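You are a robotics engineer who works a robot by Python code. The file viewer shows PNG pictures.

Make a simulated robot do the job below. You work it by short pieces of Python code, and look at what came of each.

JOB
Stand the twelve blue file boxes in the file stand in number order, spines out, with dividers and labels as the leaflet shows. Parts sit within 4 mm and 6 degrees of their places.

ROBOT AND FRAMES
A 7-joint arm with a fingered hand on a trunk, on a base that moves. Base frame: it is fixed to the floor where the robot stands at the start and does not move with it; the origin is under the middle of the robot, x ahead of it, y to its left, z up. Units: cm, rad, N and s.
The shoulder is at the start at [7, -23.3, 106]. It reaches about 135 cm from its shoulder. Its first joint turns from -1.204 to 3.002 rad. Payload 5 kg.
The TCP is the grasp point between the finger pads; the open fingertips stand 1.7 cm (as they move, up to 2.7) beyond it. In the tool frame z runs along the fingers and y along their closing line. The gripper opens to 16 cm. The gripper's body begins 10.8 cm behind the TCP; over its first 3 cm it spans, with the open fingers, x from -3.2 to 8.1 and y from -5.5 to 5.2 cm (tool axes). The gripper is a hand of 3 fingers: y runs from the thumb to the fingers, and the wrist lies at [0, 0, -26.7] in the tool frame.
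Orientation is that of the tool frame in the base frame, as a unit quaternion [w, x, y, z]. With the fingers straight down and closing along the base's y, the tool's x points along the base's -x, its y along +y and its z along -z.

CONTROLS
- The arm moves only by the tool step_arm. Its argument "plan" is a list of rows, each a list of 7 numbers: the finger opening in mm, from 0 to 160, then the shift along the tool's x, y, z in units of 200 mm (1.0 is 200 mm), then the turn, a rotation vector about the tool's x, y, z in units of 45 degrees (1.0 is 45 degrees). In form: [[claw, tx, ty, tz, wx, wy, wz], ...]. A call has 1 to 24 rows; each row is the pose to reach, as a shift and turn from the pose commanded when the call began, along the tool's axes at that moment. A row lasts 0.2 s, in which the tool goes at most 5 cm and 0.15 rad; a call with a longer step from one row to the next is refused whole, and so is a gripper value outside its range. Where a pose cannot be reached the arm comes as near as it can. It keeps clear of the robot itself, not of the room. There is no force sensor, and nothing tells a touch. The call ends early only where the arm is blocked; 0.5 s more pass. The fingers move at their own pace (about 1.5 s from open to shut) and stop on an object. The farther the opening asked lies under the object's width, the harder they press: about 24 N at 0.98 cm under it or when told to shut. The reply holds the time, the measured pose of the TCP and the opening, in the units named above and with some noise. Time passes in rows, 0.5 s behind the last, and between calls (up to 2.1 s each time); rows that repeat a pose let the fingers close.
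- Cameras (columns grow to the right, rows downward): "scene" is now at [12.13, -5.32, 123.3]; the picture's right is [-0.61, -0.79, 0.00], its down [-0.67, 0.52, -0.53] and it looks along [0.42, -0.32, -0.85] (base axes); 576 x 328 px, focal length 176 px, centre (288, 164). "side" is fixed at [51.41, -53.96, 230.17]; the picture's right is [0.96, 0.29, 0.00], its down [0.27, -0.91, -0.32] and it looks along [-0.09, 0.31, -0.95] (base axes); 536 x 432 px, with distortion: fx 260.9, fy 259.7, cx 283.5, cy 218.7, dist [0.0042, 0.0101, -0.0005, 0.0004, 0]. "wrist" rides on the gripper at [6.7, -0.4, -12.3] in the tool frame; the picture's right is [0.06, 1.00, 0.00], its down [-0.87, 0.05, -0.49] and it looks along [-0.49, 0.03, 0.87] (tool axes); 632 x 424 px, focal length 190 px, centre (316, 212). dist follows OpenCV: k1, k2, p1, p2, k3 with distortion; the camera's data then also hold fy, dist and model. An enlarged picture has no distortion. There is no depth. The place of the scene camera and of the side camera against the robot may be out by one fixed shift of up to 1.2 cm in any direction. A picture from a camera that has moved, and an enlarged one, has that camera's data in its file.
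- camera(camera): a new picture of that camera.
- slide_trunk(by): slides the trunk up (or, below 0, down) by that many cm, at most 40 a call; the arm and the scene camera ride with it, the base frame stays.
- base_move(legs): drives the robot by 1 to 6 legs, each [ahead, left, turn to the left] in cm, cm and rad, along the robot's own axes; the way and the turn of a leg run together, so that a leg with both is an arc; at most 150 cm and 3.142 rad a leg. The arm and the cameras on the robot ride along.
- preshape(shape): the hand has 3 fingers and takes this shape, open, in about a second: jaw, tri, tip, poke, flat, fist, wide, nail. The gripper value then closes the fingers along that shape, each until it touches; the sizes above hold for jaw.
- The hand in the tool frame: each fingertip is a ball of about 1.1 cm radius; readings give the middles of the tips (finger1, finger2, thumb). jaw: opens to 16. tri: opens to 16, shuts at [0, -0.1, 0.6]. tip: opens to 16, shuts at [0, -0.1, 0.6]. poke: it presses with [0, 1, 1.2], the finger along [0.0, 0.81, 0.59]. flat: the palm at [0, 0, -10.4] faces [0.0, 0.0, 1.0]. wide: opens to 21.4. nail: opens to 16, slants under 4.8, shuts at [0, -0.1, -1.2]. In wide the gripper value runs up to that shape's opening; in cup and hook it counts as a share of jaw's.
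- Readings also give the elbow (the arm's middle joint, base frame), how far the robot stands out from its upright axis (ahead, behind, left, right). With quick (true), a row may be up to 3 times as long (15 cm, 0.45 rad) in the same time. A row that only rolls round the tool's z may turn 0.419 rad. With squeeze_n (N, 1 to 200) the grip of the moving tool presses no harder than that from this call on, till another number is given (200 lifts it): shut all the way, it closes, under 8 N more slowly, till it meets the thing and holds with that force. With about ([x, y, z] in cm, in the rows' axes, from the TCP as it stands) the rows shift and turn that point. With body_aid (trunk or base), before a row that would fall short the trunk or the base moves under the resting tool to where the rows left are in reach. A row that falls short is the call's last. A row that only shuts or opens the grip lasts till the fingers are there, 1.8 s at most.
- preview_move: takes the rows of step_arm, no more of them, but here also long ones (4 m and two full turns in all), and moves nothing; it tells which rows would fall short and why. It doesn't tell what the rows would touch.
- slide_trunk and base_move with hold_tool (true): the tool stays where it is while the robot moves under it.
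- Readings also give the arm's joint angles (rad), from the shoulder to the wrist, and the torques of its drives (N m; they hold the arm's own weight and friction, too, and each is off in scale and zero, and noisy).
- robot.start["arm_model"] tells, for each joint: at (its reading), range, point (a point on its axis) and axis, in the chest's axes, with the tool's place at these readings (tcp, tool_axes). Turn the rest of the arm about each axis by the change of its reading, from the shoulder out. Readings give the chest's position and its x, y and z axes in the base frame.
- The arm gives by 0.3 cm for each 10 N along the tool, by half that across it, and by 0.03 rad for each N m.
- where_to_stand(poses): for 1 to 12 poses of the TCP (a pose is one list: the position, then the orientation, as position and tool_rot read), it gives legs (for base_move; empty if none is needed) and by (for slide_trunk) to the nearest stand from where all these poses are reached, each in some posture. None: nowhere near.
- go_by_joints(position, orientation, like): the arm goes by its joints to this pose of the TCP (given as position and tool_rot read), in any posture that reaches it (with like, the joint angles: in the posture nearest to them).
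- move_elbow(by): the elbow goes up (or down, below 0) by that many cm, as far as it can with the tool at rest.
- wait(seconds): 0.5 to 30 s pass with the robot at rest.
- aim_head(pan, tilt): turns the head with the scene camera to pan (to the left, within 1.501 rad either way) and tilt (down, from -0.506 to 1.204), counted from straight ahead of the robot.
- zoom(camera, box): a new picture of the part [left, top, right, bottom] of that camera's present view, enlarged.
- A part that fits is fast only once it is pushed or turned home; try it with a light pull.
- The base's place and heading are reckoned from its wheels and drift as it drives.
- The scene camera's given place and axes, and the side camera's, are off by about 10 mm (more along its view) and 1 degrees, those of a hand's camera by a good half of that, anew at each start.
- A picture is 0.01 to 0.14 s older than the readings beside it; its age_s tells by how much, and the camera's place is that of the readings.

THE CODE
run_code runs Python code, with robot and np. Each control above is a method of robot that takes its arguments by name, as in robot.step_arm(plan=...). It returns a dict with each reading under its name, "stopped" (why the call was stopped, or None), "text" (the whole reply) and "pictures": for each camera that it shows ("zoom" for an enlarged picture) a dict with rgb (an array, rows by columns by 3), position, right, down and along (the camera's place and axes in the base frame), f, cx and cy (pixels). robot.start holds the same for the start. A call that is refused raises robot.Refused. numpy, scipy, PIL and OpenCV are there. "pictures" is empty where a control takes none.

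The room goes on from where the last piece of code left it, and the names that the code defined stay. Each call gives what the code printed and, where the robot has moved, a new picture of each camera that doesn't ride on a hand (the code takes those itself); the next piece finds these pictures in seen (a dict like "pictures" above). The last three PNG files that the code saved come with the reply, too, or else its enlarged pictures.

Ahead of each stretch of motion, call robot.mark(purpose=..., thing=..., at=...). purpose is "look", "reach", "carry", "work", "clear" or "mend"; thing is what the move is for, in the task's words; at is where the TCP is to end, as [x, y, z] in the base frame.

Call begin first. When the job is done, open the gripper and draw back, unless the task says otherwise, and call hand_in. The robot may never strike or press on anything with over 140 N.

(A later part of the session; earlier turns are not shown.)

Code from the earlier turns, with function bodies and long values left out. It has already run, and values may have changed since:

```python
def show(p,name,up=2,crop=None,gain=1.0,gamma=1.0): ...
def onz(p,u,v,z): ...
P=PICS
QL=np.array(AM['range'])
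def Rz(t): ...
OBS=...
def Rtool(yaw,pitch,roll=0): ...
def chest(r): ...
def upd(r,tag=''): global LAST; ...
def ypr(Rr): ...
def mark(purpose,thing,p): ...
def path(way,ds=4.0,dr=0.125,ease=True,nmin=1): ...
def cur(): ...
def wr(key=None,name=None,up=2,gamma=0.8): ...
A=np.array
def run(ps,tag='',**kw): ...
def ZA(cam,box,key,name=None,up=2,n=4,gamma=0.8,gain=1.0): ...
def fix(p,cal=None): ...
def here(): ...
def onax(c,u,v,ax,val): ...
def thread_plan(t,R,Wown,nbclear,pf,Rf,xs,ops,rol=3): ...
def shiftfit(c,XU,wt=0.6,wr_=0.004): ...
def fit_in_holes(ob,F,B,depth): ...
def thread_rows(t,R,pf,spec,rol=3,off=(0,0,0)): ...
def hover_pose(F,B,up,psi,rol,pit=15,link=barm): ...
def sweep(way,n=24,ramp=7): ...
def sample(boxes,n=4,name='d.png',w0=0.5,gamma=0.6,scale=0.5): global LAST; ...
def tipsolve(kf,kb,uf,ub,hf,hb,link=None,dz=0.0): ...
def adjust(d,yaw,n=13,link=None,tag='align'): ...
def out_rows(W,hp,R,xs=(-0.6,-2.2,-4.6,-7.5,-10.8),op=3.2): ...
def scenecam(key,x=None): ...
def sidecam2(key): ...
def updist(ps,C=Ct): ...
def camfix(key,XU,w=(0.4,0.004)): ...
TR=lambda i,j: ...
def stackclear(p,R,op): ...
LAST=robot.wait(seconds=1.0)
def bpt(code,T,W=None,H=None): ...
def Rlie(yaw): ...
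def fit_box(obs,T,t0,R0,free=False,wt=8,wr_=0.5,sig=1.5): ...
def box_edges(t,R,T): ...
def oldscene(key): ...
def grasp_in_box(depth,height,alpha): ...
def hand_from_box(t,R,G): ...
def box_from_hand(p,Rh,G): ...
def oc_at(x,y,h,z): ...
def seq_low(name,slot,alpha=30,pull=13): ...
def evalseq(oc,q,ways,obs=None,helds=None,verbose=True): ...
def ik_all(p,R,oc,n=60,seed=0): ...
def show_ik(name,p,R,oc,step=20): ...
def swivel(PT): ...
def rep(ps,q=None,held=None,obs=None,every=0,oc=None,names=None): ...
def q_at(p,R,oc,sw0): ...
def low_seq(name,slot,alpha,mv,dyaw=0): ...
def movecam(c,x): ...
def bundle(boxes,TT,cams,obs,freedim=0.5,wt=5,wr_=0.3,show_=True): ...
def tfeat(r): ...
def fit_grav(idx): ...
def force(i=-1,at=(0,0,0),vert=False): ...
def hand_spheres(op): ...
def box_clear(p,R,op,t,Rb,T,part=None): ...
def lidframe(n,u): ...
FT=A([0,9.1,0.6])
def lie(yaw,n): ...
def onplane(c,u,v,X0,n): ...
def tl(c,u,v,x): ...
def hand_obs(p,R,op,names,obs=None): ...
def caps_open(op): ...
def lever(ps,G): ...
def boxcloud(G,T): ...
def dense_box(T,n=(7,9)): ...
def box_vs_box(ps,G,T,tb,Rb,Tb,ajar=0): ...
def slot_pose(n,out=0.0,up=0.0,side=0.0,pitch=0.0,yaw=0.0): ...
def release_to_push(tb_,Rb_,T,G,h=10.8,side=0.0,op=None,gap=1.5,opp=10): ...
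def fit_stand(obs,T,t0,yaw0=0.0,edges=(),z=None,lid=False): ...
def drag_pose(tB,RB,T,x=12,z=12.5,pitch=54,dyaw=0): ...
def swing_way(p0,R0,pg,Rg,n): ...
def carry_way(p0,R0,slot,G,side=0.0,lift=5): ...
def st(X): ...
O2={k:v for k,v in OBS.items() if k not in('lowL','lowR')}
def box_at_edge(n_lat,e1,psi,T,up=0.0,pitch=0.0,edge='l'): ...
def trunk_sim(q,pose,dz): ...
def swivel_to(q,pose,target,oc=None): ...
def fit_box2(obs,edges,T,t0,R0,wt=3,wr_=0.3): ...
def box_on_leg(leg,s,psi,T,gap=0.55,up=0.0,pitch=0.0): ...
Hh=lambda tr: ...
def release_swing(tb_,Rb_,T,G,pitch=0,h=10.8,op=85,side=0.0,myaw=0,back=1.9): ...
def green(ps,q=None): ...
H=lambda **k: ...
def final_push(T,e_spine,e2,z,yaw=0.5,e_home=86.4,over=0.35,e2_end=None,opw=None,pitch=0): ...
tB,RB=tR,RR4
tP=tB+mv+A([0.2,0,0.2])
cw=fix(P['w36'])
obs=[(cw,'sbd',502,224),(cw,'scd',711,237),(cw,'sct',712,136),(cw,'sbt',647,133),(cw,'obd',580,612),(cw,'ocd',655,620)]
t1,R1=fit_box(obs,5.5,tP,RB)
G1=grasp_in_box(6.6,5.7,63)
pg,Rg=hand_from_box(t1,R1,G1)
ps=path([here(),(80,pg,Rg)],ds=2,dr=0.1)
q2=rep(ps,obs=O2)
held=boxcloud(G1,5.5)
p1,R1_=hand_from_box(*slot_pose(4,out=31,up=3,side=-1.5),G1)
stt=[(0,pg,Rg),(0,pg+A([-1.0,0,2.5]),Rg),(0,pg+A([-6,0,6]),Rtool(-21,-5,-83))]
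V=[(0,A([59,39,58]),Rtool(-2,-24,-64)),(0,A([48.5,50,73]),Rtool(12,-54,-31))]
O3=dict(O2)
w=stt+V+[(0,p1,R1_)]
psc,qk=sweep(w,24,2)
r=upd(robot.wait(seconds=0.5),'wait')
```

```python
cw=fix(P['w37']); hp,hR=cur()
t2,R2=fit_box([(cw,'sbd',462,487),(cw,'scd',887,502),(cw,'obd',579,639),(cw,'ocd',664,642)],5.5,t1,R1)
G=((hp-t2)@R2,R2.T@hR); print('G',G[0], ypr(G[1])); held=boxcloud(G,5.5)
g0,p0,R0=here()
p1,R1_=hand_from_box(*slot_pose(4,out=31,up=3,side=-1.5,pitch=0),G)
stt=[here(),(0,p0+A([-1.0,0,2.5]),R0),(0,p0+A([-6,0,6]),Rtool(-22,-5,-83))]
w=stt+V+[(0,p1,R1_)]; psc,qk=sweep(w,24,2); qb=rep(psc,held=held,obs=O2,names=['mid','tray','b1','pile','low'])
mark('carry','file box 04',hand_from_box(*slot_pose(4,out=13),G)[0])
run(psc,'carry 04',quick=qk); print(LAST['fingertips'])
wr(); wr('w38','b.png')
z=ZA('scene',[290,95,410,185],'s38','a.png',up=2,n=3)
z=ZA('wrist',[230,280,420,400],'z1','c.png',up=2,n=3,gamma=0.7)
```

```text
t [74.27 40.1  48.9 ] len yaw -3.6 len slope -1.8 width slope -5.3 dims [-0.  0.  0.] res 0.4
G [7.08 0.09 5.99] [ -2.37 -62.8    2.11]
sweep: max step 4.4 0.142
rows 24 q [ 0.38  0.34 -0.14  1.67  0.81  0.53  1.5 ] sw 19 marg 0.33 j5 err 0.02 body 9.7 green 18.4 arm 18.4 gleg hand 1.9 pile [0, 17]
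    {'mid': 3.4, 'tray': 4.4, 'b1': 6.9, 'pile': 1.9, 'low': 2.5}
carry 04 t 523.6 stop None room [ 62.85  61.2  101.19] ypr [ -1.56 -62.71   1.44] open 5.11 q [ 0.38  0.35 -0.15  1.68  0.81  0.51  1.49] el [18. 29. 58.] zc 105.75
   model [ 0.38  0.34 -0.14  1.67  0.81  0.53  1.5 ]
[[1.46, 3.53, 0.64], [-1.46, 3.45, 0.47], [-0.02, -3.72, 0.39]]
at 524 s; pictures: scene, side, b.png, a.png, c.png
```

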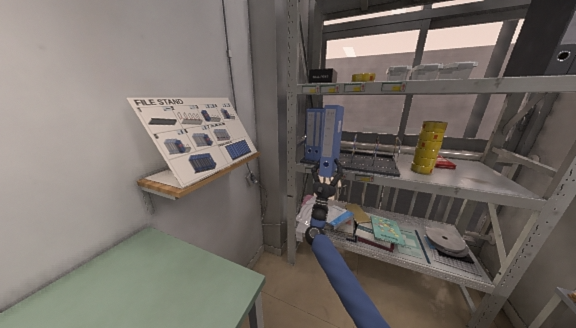

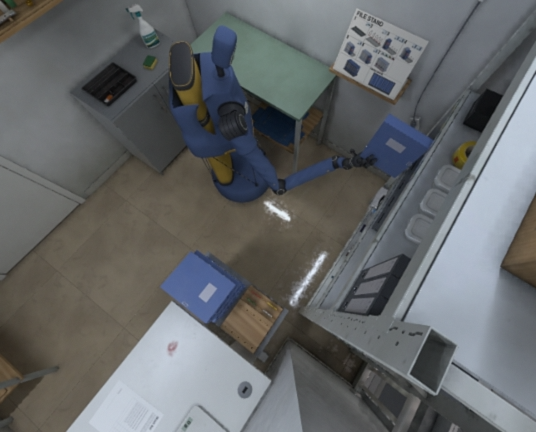

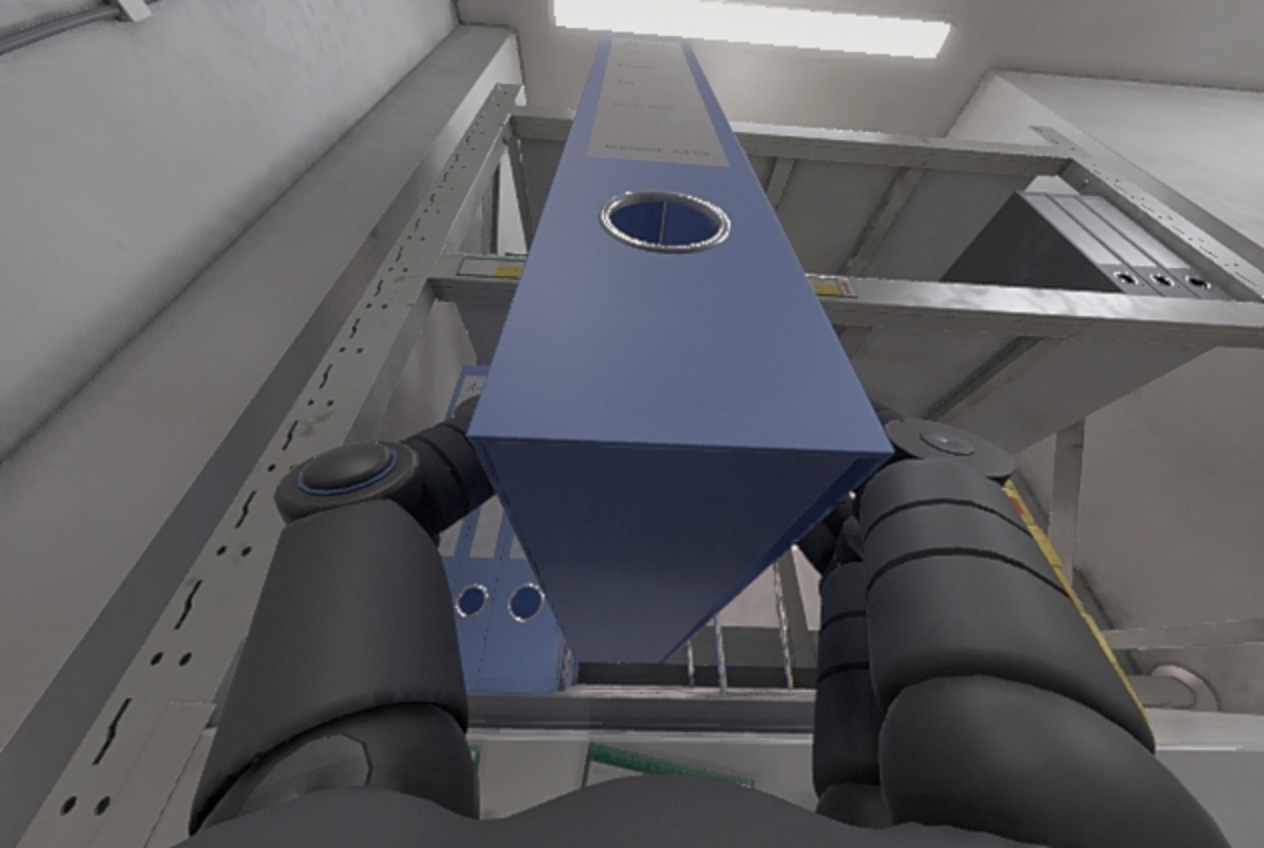

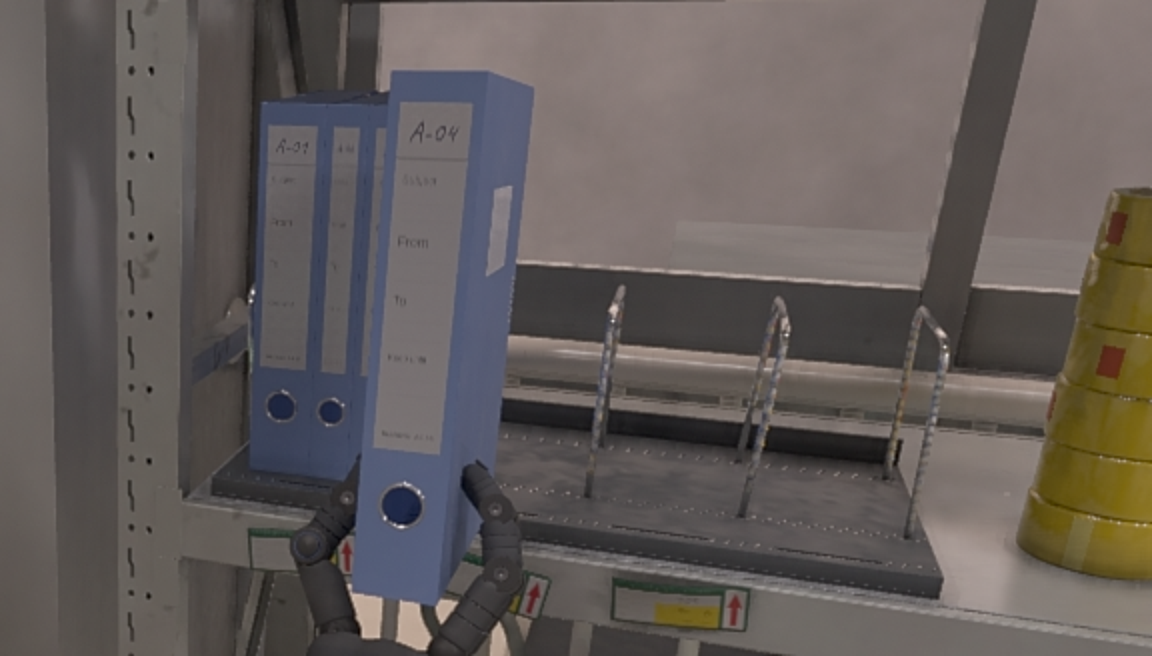

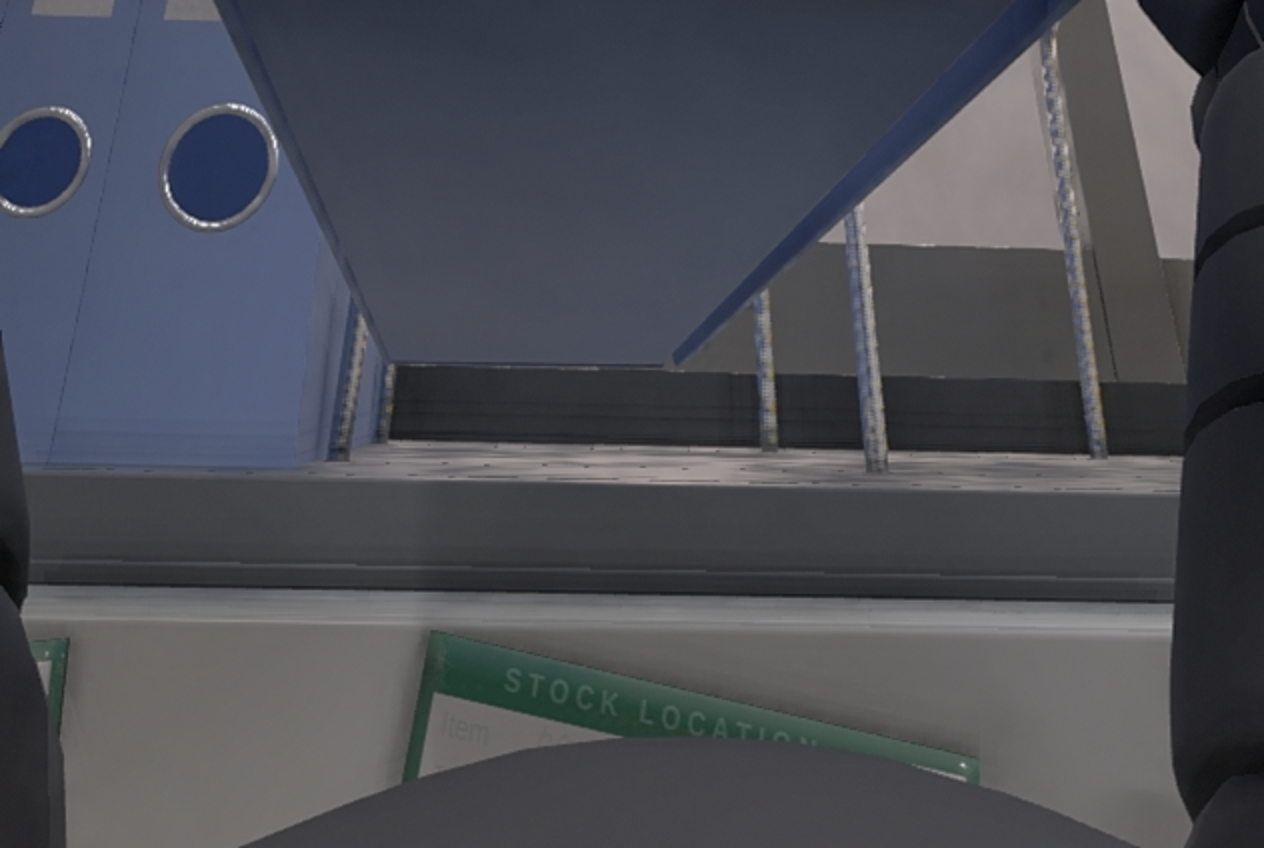

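```python
cw=fix(P['w38']); cz=fix(P['z1']); hp,hR=cur(); tt,Rt=box_from_hand(hp,hR,G)
obs=[(cw,'scd',894,454),(cw,'sbd',467,435),(cw,'sbt',601,39),(cw,'sct',690,41),(cz,'obd',390,363),(cz,'ocd',677,367)]
t3,R3=fit_box2(obs,[],5.5,tt,Rt); G=((hp-t3)@R3,R3.T@hR); print('G',G[0], ypr(G[1]))
for nm,(u,v,e) in dict(b3r=(297,468,86.45),b3l=(48,465,86.45),H2f=(341,460,90.98),H2b=(384,442,105.98),H3f=(877,471,91.1),H3b=(769,450,106.1)).items(): print(nm,st(onax(cz,u/2,v/2,0,e)))
print('H2 up',st(onax(cz,360/2,320/2,0,90.98)))
H=lambda **k:(0,)+hand_from_box(*slot_pose(4,**k),G)
pt=-ypr(G[1])[1]-63; print(pt)
lo=24*np.sin(np.radians(pt))
w=[here(),H(out=23,side=-1.4,up=lo+1.0,pitch=pt),H(out=16.5,side=-1.3,up=lo+0.7,pitch=pt),H(out=14.0,side=-0.2,up=lo+0.3,pitch=pt),H(out=13.9,side=0,up=lo-0.5,pitch=pt)]
ps=path(w,ds=2.0)+[H(out=13.9,side=0,up=0.65,pitch=pt)]
rep(ps,obs=O2); print(hand_obs(ps[-1][1],ps[-1][2],7,['mid','tray','b1']), ps[-1][1], ypr(ps[-1][2]))
```

```text
fit [55.58 61.06 95.86] st [-35.45 -20.5    3.81] [ 0.14  4.45 -0.69] res 4.9
G [6.84 0.05 5.88] [ -3.65 -67.13   3.57]
b3r [ -4.54 -15.66   0.03]
b3l [ -4.49 -10.14  -0.04]
H2f [ -0.01 -16.23   0.05]
H2b [ 14.99 -16.4    0.13]
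H3f [ -0.01 -30.06   0.12]
H3b [ 14.99 -30.16   0.2 ]
H2 up [ -0.01 -16.36   3.13]
4.129751972191087
rows 12 q [ 0.64  0.31 -0.05  1.15  0.76  0.75  1.71] sw 10 marg 0.66 j5 err 0.00 body 10.6 green 24.0 arm 9.5 mid hand 0.9 mid [10, 4]
{'mid': 0.9, 'tray': 2.4, 'b1': 4.8} [80.02 62.57 98.07] [ -2.62 -63.01   2.99]
at 524 s; pictures: none, as the robot has not moved
```

```python
w=[here(),H(out=23,side=-1.55,up=lo+1.0,pitch=pt),H(out=16.5,side=-1.45,up=lo+0.7,pitch=pt),H(out=14.0,side=-0.35,up=lo+0.3,pitch=pt),H(out=13.8,side=-0.15,up=lo-0.5,pitch=pt)]
ps=path(w,ds=2.0)+[H(out=13.8,side=-0.15,up=0.65,pitch=pt)]
run(ps,'set 04'); print(force(-1))
wr(); wr('w39','b.png')
z=ZA('scene',[290,95,410,185],'s39','a.png',up=2,n=3)
```

```text
set 04 t 526.7 stop None room [80.14 62.22 98.01] ypr [ -2.87 -63.17   3.01] open 5.11 q [ 0.63  0.31 -0.05  1.17  0.76  0.74  1.71] el [26. 38. 65.] zc 106.05
   model [ 0.64  0.31 -0.05  1.15  0.76  0.75  1.72]
(array([-1.5, -0.3, -0.5]), array([1.2, 0.9, 1.3]), array([ 1.2,  1.3, -0. , -1.3, -0.2, -0.2, -0. ]))
at 527 s; pictures: scene, side, b.png, a.png
```

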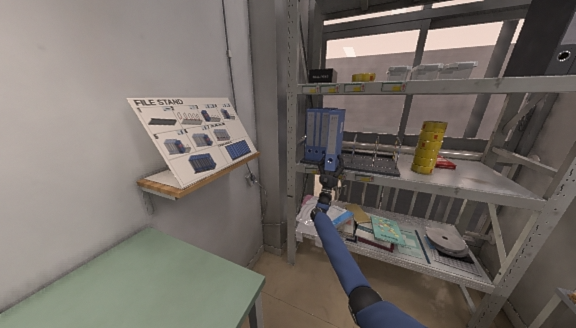

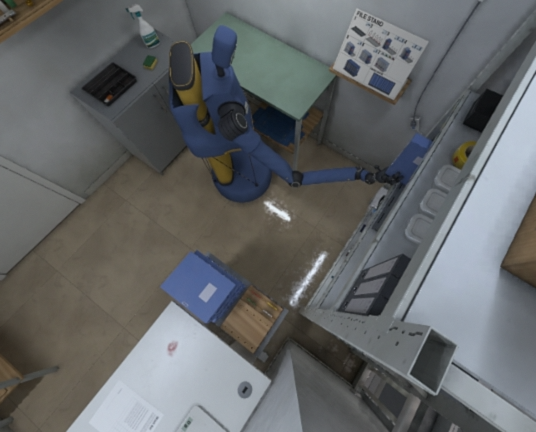

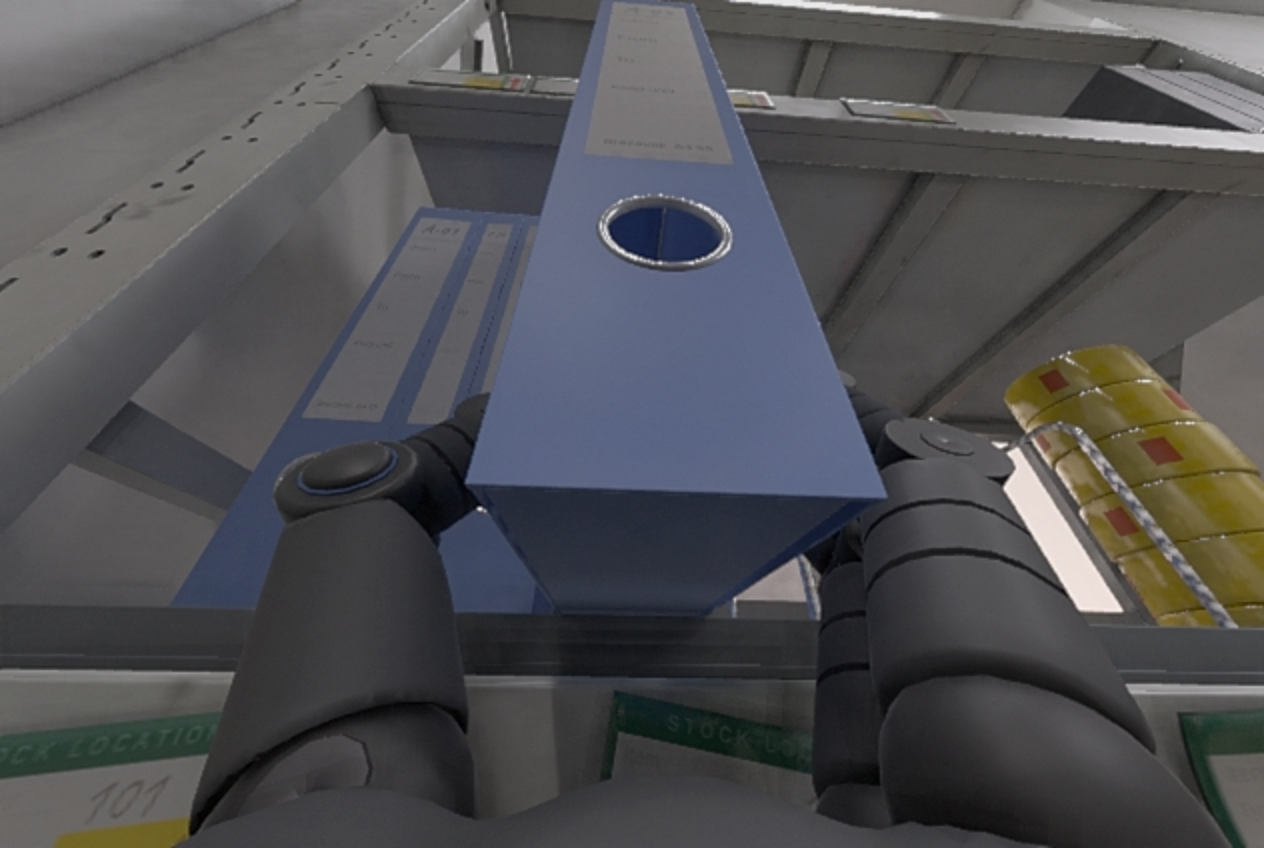

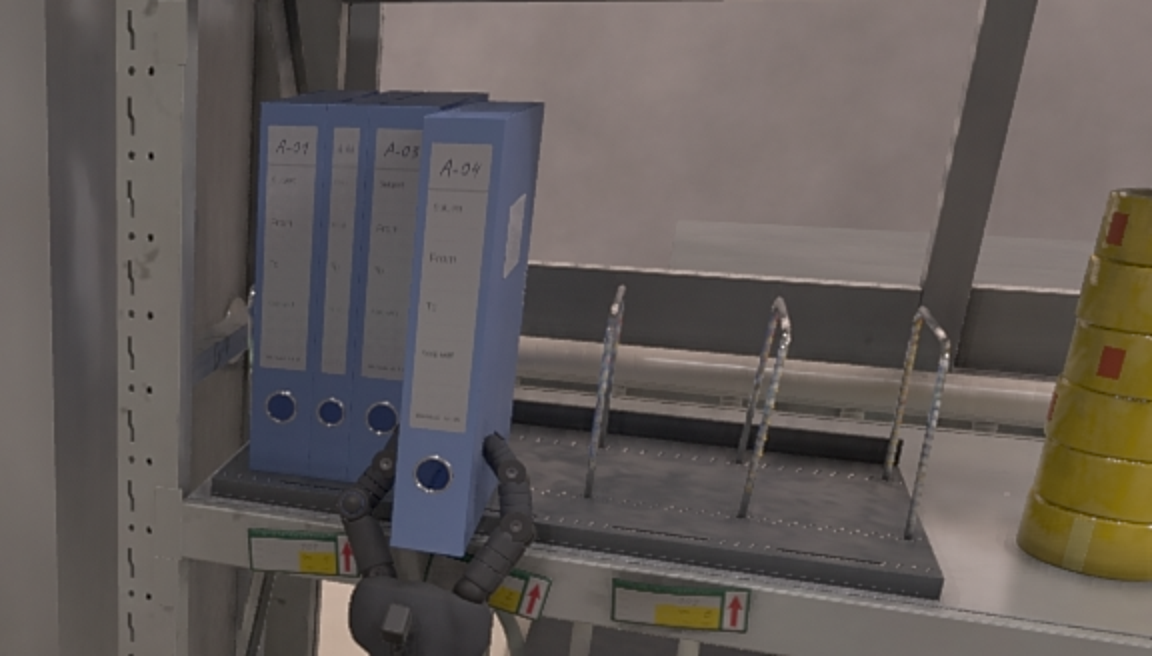

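```python
cw=fix(P['w39']); hp,hR=cur()
t4,R4=fit_box2([(cw,'sbd',465,482),(cw,'scd',889,498)],[(cw,('sbd','sbt'),602,3),(cw,('scd','sct'),696,3)],5.5,*slot_pose(4,out=13.3),wr_=0.02)
t4[2]=92.05; R4=Rz(np.radians(0.5)); G=((hp-t4)@R4,R4.T@hR)
ps=release_to_push(t4,R4,5.5,G,side=0.0,op=92,opp=5,gap=1.5)
rep(ps,obs=O2); print([box_clear(p[1],p[2],p[0]/10,t4,R4,5.5) for p in ps], [round(p[0]) for p in ps])
if green(ps)>4:
    mark('reach','file box 04',ps[-1][1])
    run(ps,'release 04')
    wr(); wr('w40','b.png')
    z=ZA('scene',[290,100,390,175],'s40','a.png',up=2,n=3)
```

```text
fit [73.12 62.3  92.13] st [-17.9  -19.41   0.08] [0.28 0.26 0.35] res 0.1
rows 12 q [ 0.65  0.1  -0.01  1.95  1.08 -0.75  0.77] sw -2 marg 0.39 j5 err 0.02 body 7.4 green 14.3 arm 10.1 mid hand 0.8 mid [0, 4]
[1.08, 1.01, 1.29, 1.85, 1.85, 2.27, 1.96, 1.81, 2.04, 2.08, 1.7, 1.43] [86, 92, 92, 92, 92, 92, 73, 45, 17, 5, 5, 5]
release 04 t 530.6 stop None room [ 69.84  62.28 102.69] ypr [ 0.67 -0.01 -0.08] open 1.4 q [ 0.66  0.09 -0.01  1.96  1.07 -0.75  0.76] el [19. 49. 64.] zc 105.94
   model [ 0.65  0.1  -0.01  1.95  1.08 -0.75  0.77]
at 531 s; pictures: scene, side, b.png, a.png
```

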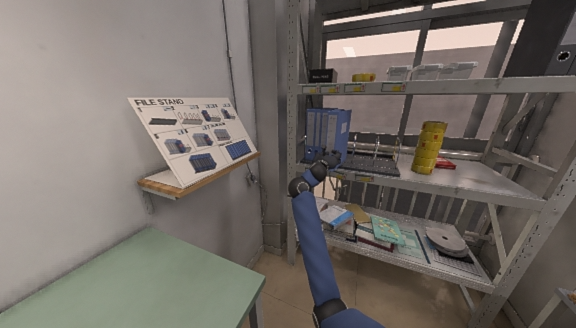

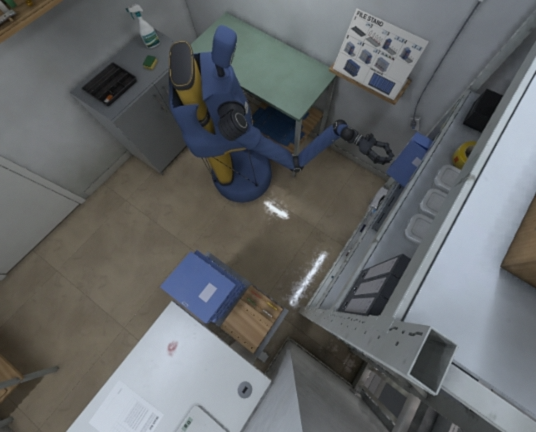

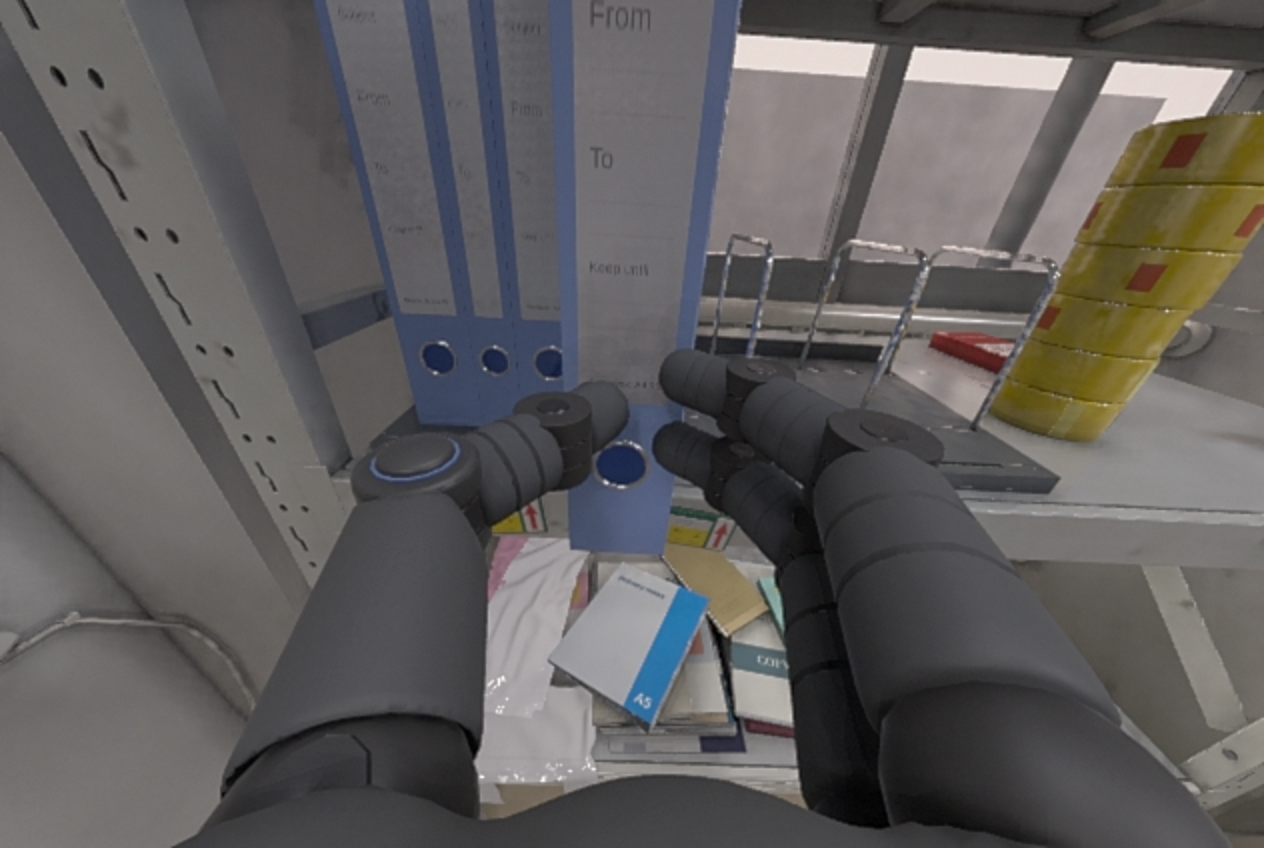

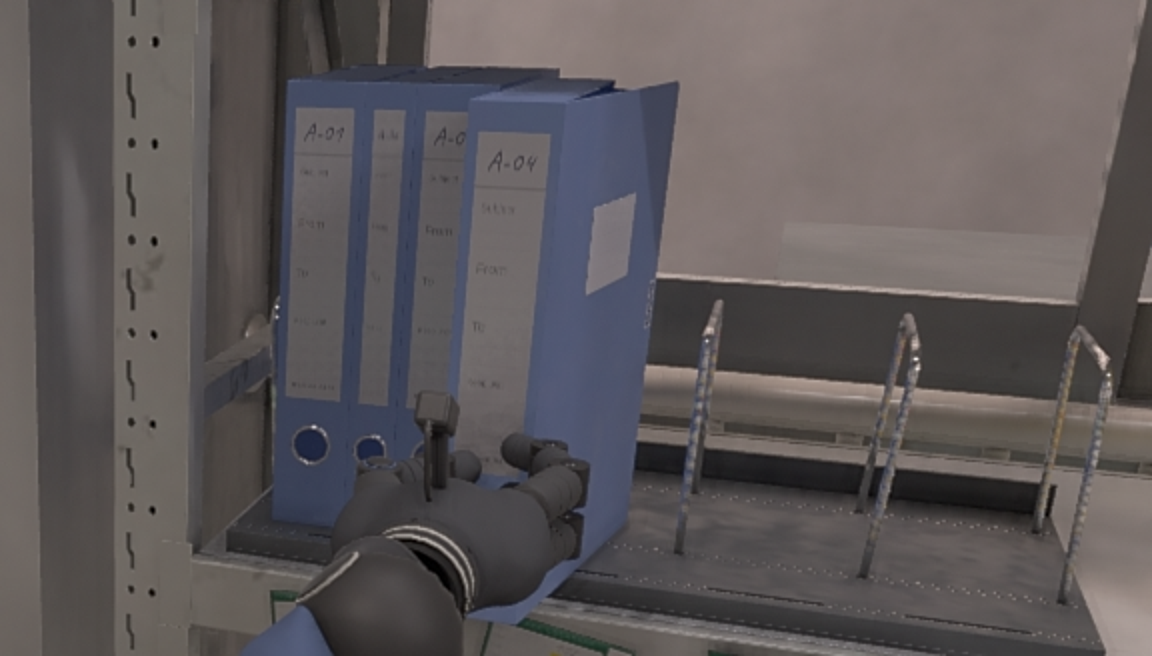

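```python
cw=fix(P['w40'])
t5,R5=fit_stand([(cw,'sbd',570,548),(cw,'scd',662,555)],5.5,t4,0.5,edges=[(cw,'sb',548,3),(cw,'sc',738,3)]); print(st(t5))
Rp=Rtool(0.5,0,0); e2t=slot_pose(4,side=-0.25)[0][1]; print(e2t)
w=[here(),(4,A([71.6,t5[1],102.8]),Rp),(4,A([79,(t5[1]+e2t)/2-0.05,102.8]),Rp),(4,A([85.15,e2t,102.8]),Rp)]
ps=path(w,ds=1.5); rep(ps,obs=O2)
mark('work','file box 04',ps[-1][1])
run(ps,'push 04'); print(LAST['fingertips'],force(-1))
wr(); wr('w41','b.png')
z=ZA('scene',[290,100,390,175],'s41','a.png',up=2,n=3)
```

```text
stand fit [73.28 63.05 -1.27  0.  ] res [-1.8  0.4 -0.1  0.  -1.3  0.4 -0.5  0. ]
[-17.73 -18.67   0.  ]
62.33286933618572
rows 12 q [ 0.76  0.2   0.1   1.62  0.75 -0.71  1.1 ] sw -2 marg 0.41 j5 err 0.00 body 7.5 green 14.0 arm 14.0 gleg hand -0.4 b1 [11, 1]
push 04 t 533.5 stop None room [ 84.9   62.32 102.88] ypr [ 0.43 -0.02 -0.16] open 0.39 q [ 0.76  0.19  0.1   1.64  0.77 -0.72  1.09] el [26. 47. 69.] zc 105.95
   model [ 0.76  0.2   0.1   1.62  0.75 -0.71  1.1 ]
[[1.53, 1.21, 0.63], [-1.56, 1.25, 0.61], [0.0, -1.44, 0.53]] (array([-9.8, -0.3,  0.9]), array([2.8, 0.9, 0.8]), array([ 0.6,  1.6,  1.7, -3.9,  0.2, -0.3,  0.1]))
at 534 s; pictures: scene, side, b.png, a.png
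```

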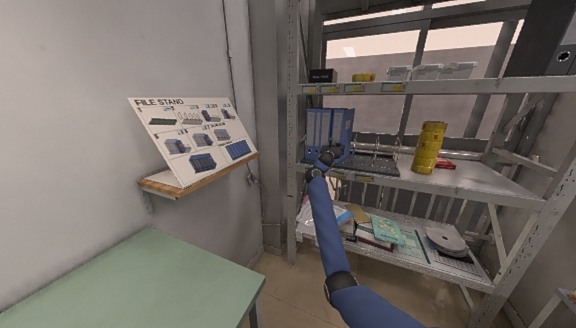

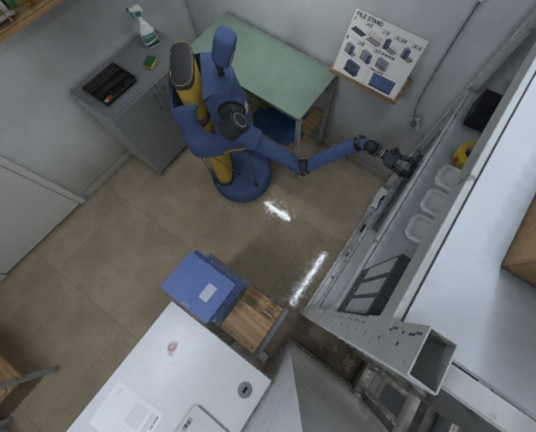

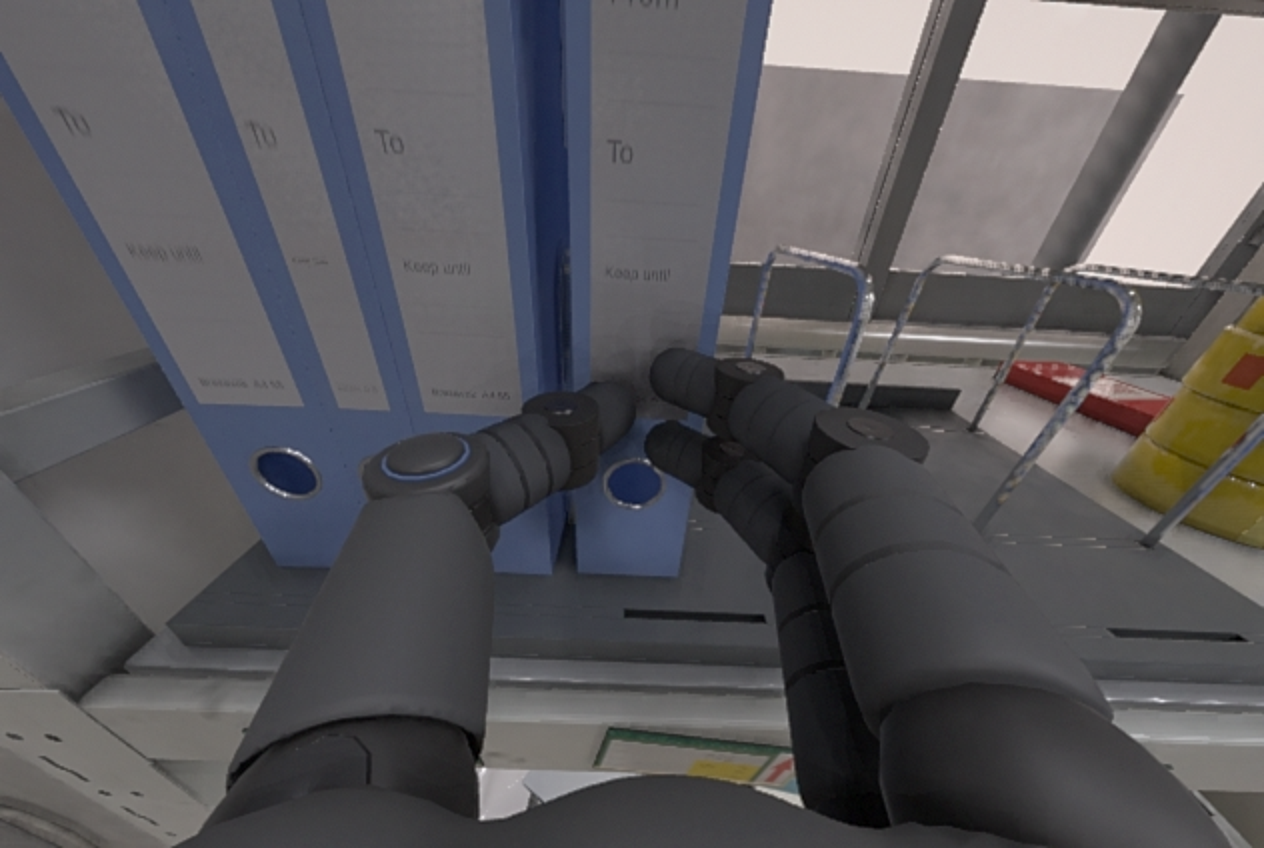

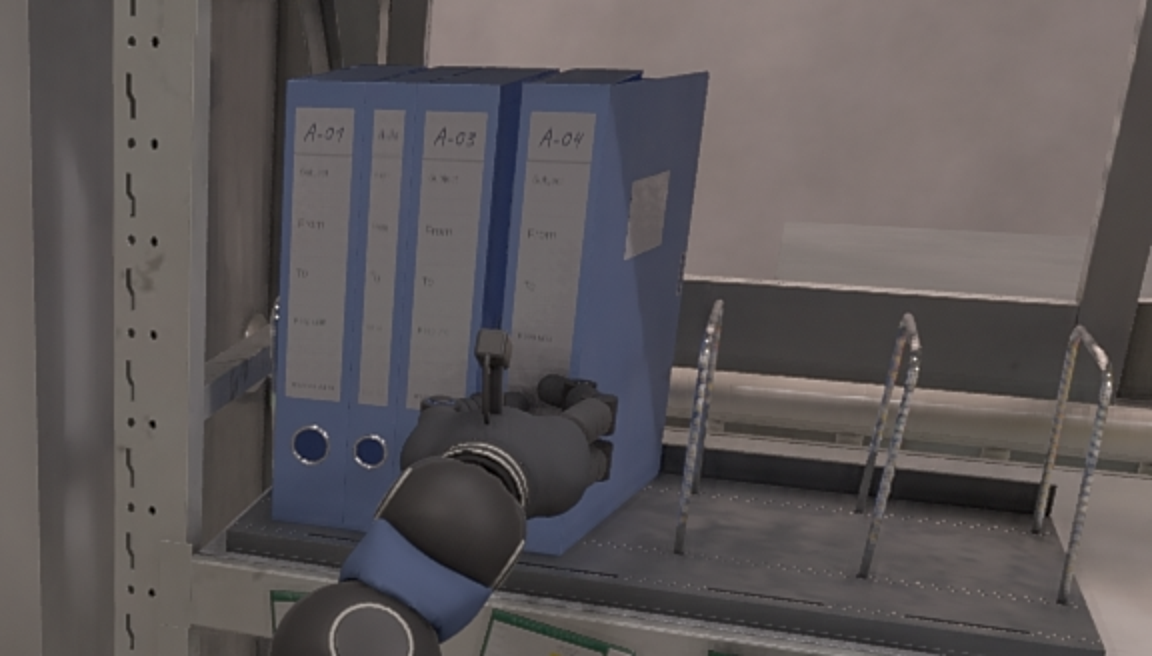

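```python
cw=fix(P['w41'])
for nm,(u,v) in dict(b1l=(277,565),b3r=(551,574),b4l=(578,573),b4r=(678,576),s2L=(624,613),s2R=(765,619),s4L=(1111,633),s4R=(1245,638)).items(): print(nm,st(onz(cw,u/2,v/2,92.05)))
z=ZA('side',[150,240,300,370],'sd1','a.png',up=2,n=3)
print(QL.T); print([k for k in P.keys()][:200])
```

```text
b1l [-4.44 -0.94  0.  ]
b3r [ -4.25 -15.34   0.  ]
b4l [ -4.11 -16.78   0.  ]
b4r [ -4.02 -22.27   0.  ]
s2L [ -6.36 -19.35   0.  ]
s2R [ -6.36 -26.41   0.  ]
s4L [ -6.34 -44.31   0.  ]
s4R [ -6.31 -51.51   0.  ]
[[-1.15 -0.4  -2.57  0.03 -1.47 -2.01 -3.  ]
 [ 2.97  2.57  2.57  2.51  1.47  2.01  3.  ]]
['S0', 'D0', 'W0', 'S1', 'S0stand', 'S0cart', 'D0shelf', 'S1stand', 'W0stand', 'S1low', 'Dstack', 'Drack', 'W0cart', 'S1all', 'Drob', 'leaftop', 'leaf2', 'leaf3', 'S2b', 'W1', 'W2', 'W3', 'Dhand', 'Shand', 'S3cart', 'W4', 'W5', 'S4', 'S4stack', 'S4stack2', 'S4low', 'D4hand', 'W6', 'W6rack', 'W6stack', 'W7', 'W7rack', 'W7hole', 'W8', 'W8full', 'W9', 'W10', 'W10b', 'W11', 'W11z', 'W11L', 'W11B', 'S5', 'S5stand', 'S5low', 'D5hand', 'W12', 'W12b', 'W13', 'W13b', 'W14', 'W14b', 'W15', 'W15full', 'W15b', 'W15t', 'S6', 'W16b', 'W17', 'W17b', 'W18', 'W18b', 'W19', 'W19b', 'W20b', 'W21b', 'W22b', 'W23', 'W23b', 'W23f', 'W24', 'W25', 'W25a', 'W25b', 'S7', 'S7low', 'S7stand', 'S7cart', 'd2a', 'd2b', 'd2c', 'M1', 'M1d', 'M1s', 'M2', 'M0', 'M1z', 'M1h', 'M2z', 'M2s', 'M3z', 'M3s', 'M4z', 'M4s', 'M5z', 'M5s', 'M5h', 'M6', 'M6s', 'M6h', 'M6z', 'M7', 'M7s', 'M7h', 'M7z', 'M8', 'M8s', 'M8z', 'M9z', 'M9s', 'N1z', 'N1s', 'N1y', 'N2z', 'N3z', 'N3s', 'N3t', 'N4z', 'N4s', 'N4t', 'N5z', 'N6z', 'N7z', 'N7s', 'N7h', 'F1s', 'F1h', 'F2s', 'F2w', 'F2h', 'O1z', 'O1s', 'O2z', 'O2s', 'O3z', 'O3s', 'O4z', 'O4s', 'O5z', 'O5s', 'O6z', 'O6s', 'O6t', 'O7z', 'O7t', 'O7s', 'O7h', 'O7', 'O8z',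 'O8s', 'O8h', 'O9z', 'O9s', 'O9h', 'Q1z', 'Q2z', 'Q2b', 'Q2h', 'Q3z', 'Q3b', 'Q3f', 'Q4f0', 'Q4b0', 'Q4f1', 'Q4b1', 'Q4f2', 'Q4b2', 'Q5f0', 'Q5b0', 'Q5f1', 'Q5b1', 'Q5f2', 'Q5b2', 'Q5f3', 'Q5b3', 'Q6f', 'Q6b', 'Q6z', 'Q7f', 'Q7b', 'Q7z', 'Q8f', 'Q8b', 'Q8z', 'a0', 'a0s', 'a1', 'a1f', 'a1b', 'a1s', 'a1ff', 'a2', 'b0', 'b0z', 'b0s']
at 534 s; pictures: a.png
```

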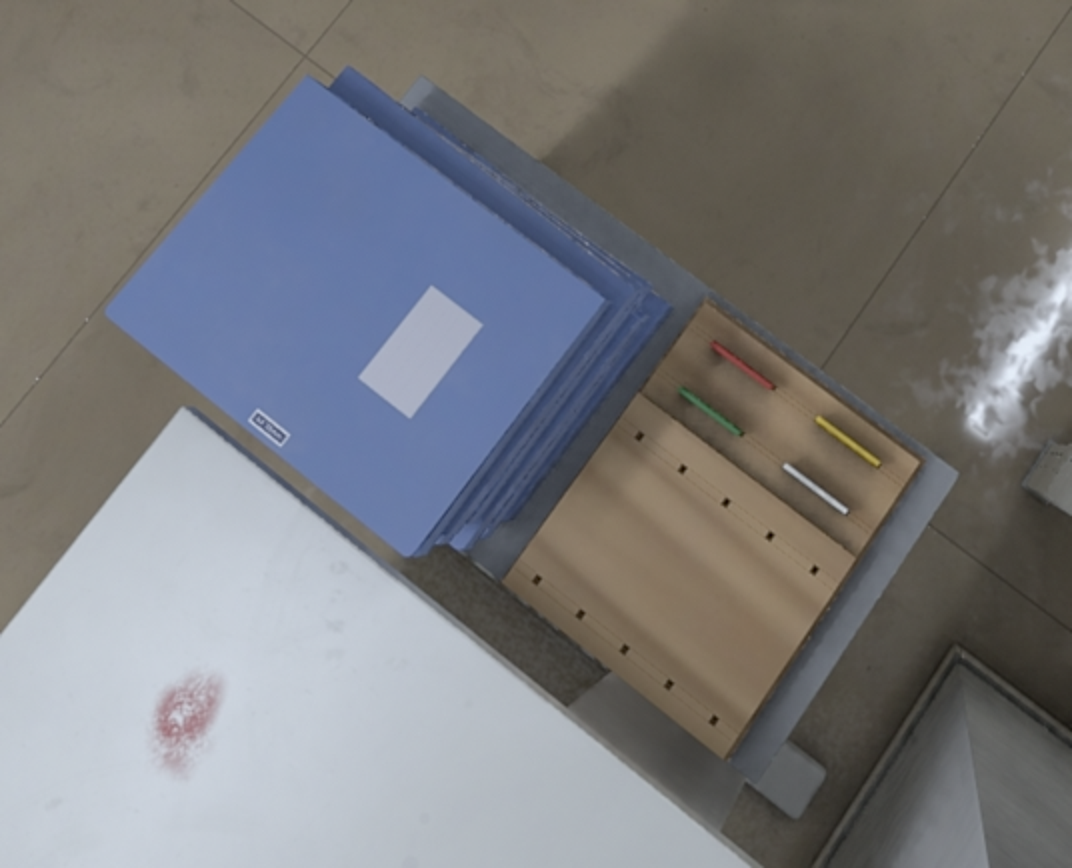

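```python
show(P['W6stack'],'a.png',2,gamma=0.7); show(P['S4stack'],'b.png',2,gamma=0.7)
c=sidecam2('sd1')
for nm,(u,v) in dict(scd=(309,75),sct=(609,302),oct=(412,558),ocd=(105,313)).items(): print(nm,[onz(c,u/2,v/2,z).round(1) for z in ((83.9,) if nm[0]=='s' else (85.9,))])
print('2nd',onz(c,348/2,66/2,80.4),onz(c,646/2,285/2,80.4))
print('cart',onz(c,421/2,77/2,57),onz(c,958/2,473/2,57))
print('desk',onz(c,185/2,406/2,79),onz(c,760/2,868/2,79))
```

```text
scd [array([  8.5, -42.3,  83.9])]
sct [array([ 40.7, -42. ,  83.9])]
oct [array([ 40.9, -65.5,  85.9])]
ocd [array([  9.1, -66. ,  85.9])]
2nd [  9.29 -39.87  80.4 ] [ 41.76 -39.21  80.4 ]
cart [  6.97 -36.99  57.  ] [ 72.26 -35.97  57.  ]
desk [ 16.93 -68.98  79.  ] [ 75.75 -68.03  79.  ]
at 534 s; pictures: a.png, b.png
```

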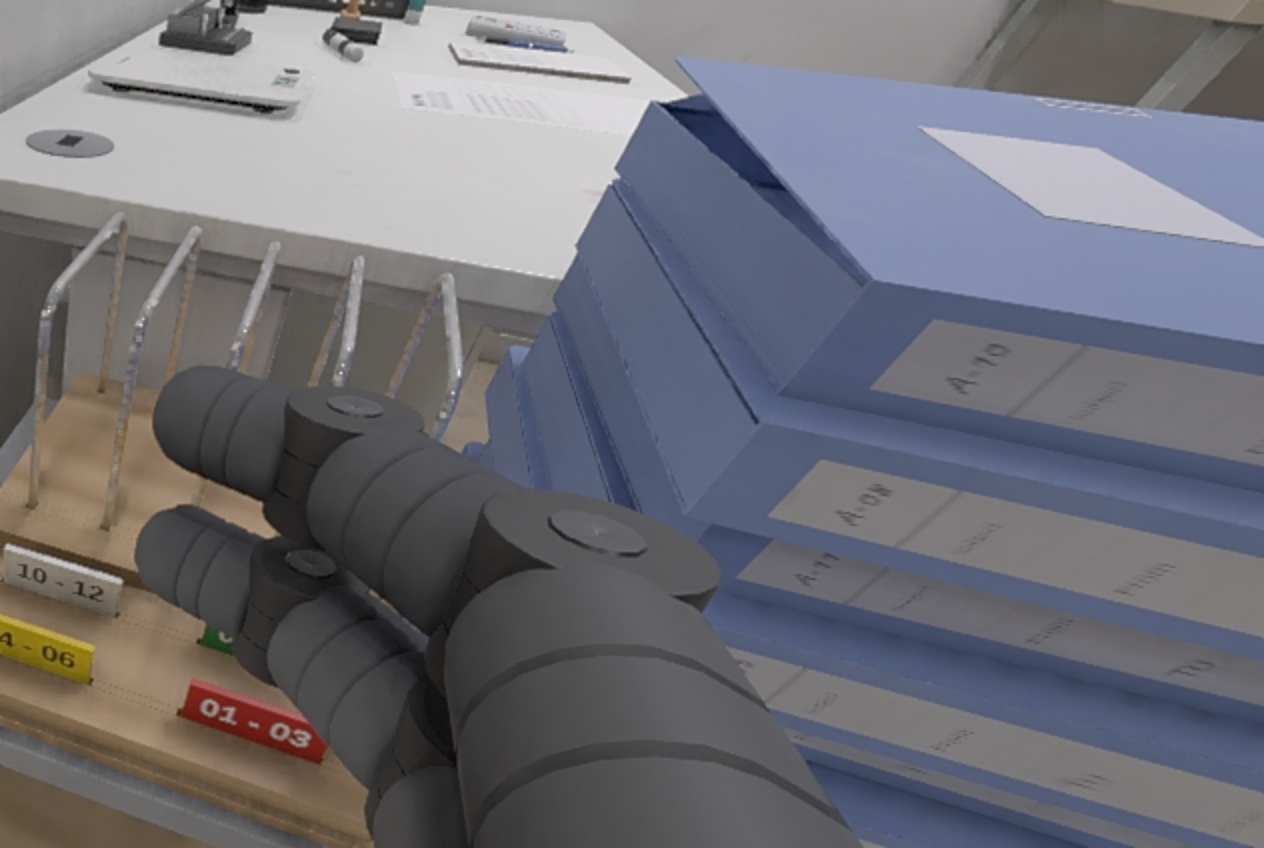

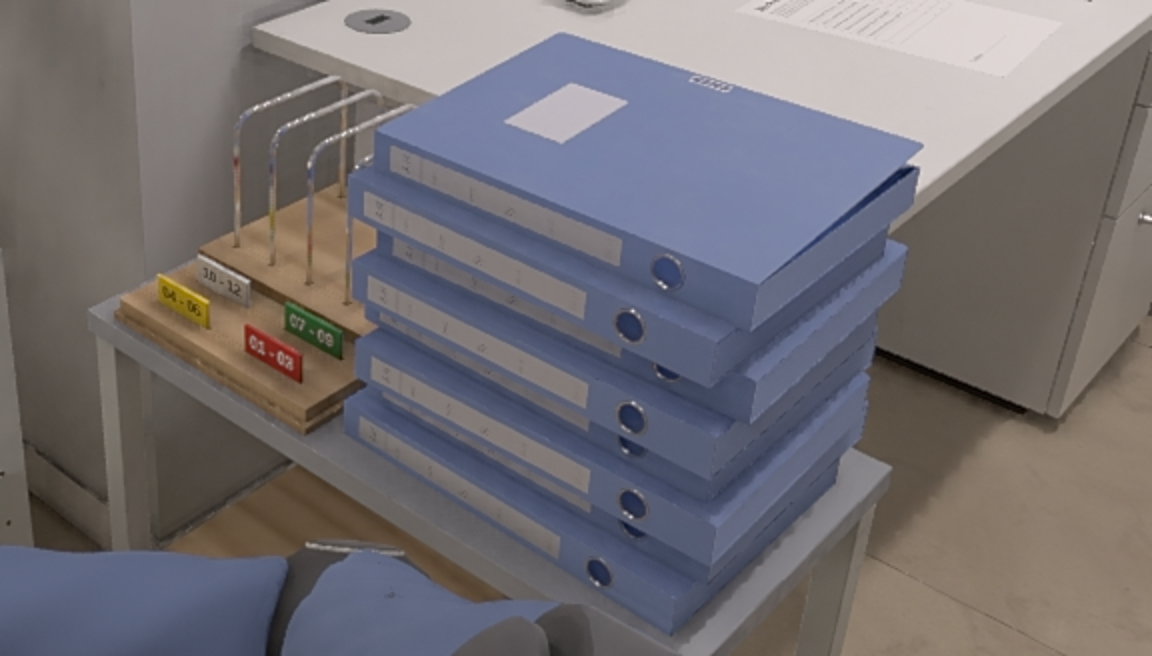

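```python
def Rcart(yaw=0): return Rz(np.radians(yaw))@A([[0,0,1],[-1,0,0],[0,-1,0.]])
t10=A([8.7,-42.2,82.15]); R10=Rcart(0.5)
GC=(A([1.3,0,9.5]),Rtool(0,0,0))
oc=chest(LAST)
OBS['desk']=([16,-160,0],[82,-68,79]); OBS['cart']=([6,-67,0],[72.5,-36,56.5]); OBS['b1']=([86.2,55,92],[110.5,81.7,124])
for dz in (0,-24.5):
    pg,Rg=hand_from_box(t10+A([0,5.5,dz]),R10,GC); show_ik('pinch',pg,Rg,oc,step=25)
    pd,Rd,n_,X=drag_pose(t10+A([0,0,dz]),R10,3.5,x=6.5,z=12) if 0 else (None,)*4
def drag_cart(tB,RB,x=6.5,z=12,pitch=40):
    n=-RB[:,1]; Rd=lidframe(n,RB[:,0])@Rtool(0,pitch,-90); X=tB+RB@A([x,-1.75,z]); return X+n*1.05-Rd@A(FT),Rd,n,X
pd,Rd,n_,X=drag_cart(t10,R10); show_ik('drag',pd,Rd,oc,step=25)
```

```text
pinch [ 18. -38.  82.] [-90.   0. -90.]
   sw -145 [ 2.31  1.09  2.15  2.2  -1.47 -0.61 -1.22] marg 0.0 el [ 37.   2. 120.] body 24 arm 20 stack
   sw -117 [ 1.72  0.84  2.29  2.23 -0.99 -0.51 -1.14] marg 0.28 el [ 44.  20. 109.] body 21 arm 20 stack
   sw -63 [ 0.92  0.36  2.07  2.24 -0.06 -0.42 -0.9 ] marg 0.27 el [33. 38. 73.] body 14 arm 20 stack
   sw -38 [ 0.55  0.21  1.86  2.24  0.38 -0.43 -0.79] marg 0.27 el [19. 35. 59.] body 10 arm 20 stack
   sw -10 [ 0.13  0.14  1.59  2.23  0.85 -0.49 -0.67] marg 0.28 el [ 1. 23. 51.] body 8 arm 20 stack
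   sw 21 [-0.34  0.2   1.27  2.21  1.4  -0.6  -0.57] marg 0.07 el [-14.   4.  54.] body 9 arm 20 stack
   sw 129 [ 1.21  2.46 -2.17  2.24  0.27 -1.98  2.18] marg 0.03 el [-15. -28. 119.] body 18 arm 15 stack
pinch [ 18. -38.  58.] [-90.   0. -90.]
   sw -79 [ 0.93  0.44  2.57  1.91 -0.56 -0.1  -0.81] marg 0.0 el [34. 34. 73.] body 15 arm 19 cart
   sw -50 [ 0.65  0.14  2.24  1.92 -0.06 -0.04 -0.58] marg 0.32 el [19. 41. 61.] body 8 arm 19 cart
   sw -15 [ 0.21 -0.06  1.75  1.91  0.56 -0.1  -0.28] marg 0.34 el [-4. 34. 51.] body 3 arm 19 cart
   sw 31 [-0.4   0.02  1.09  1.85  1.29 -0.37  0.01] marg 0.18 el [-23.  10.  54.] body 5 arm 19 cart
drag [ 21. -42.  78.] [-90.  40. -90.]
   sw -162 [ 2.97  0.79  1.47  2.12 -0.34 -0.42 -2.35] marg 0.0 el [ 22.  -0. 142.] body 21 arm 12 stack
   sw -136 [-0.73  2.32 -1.6   2.13  0.07 -0.4  -2.18] marg 0.24 el [ 36.  11. 133.] body 21 arm 12 stack
   sw -101 [ 1.66  0.8   1.65  2.12  0.63 -0.46 -1.96] marg 0.4 el [ 44.  21. 109.] body 21 arm 12 stack
   sw -76 [ 1.15  0.75  1.69  2.1   1.02 -0.55 -1.82] marg 0.42 el [42. 21. 90.] body 20 arm 12 stack
   sw -47 [ 0.62  0.7   1.68  2.07  1.47 -0.7  -1.71] marg 0.0 el [32. 15. 72.] body 19 arm 12 stack
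   sw 6 [-0.17  0.45  1.92  2.09 -1.07 -1.94  1.34] marg 0.07 el [ 1.  0. 58.] body 14 arm 9 stack
   sw 40 [-0.71  0.32  1.58  2.13  0.07 -1.86  0.91] marg 0.15 el [-21. -12.  66.] body 12 arm 11 stack
   sw 69 [-1.15  0.42  1.29  2.1   1.02 -1.93  0.55] marg 0.0 el [-26. -23.  85.] body 14 arm 11 stack
   sw 125 [ 1.18  2.5  -1.67  2.07 -1.47 -0.7  -2.71] marg 0.0 el [-15. -27. 122.] body 18 arm 12 stack
   sw 169 [ 0.39  2.41 -1.71  2.11 -0.79 -0.49 -2.51] marg 0.16 el [  5. -13. 142.] body 20 arm 12 stack
at 534 s; pictures: none, as the robot has not moved
```

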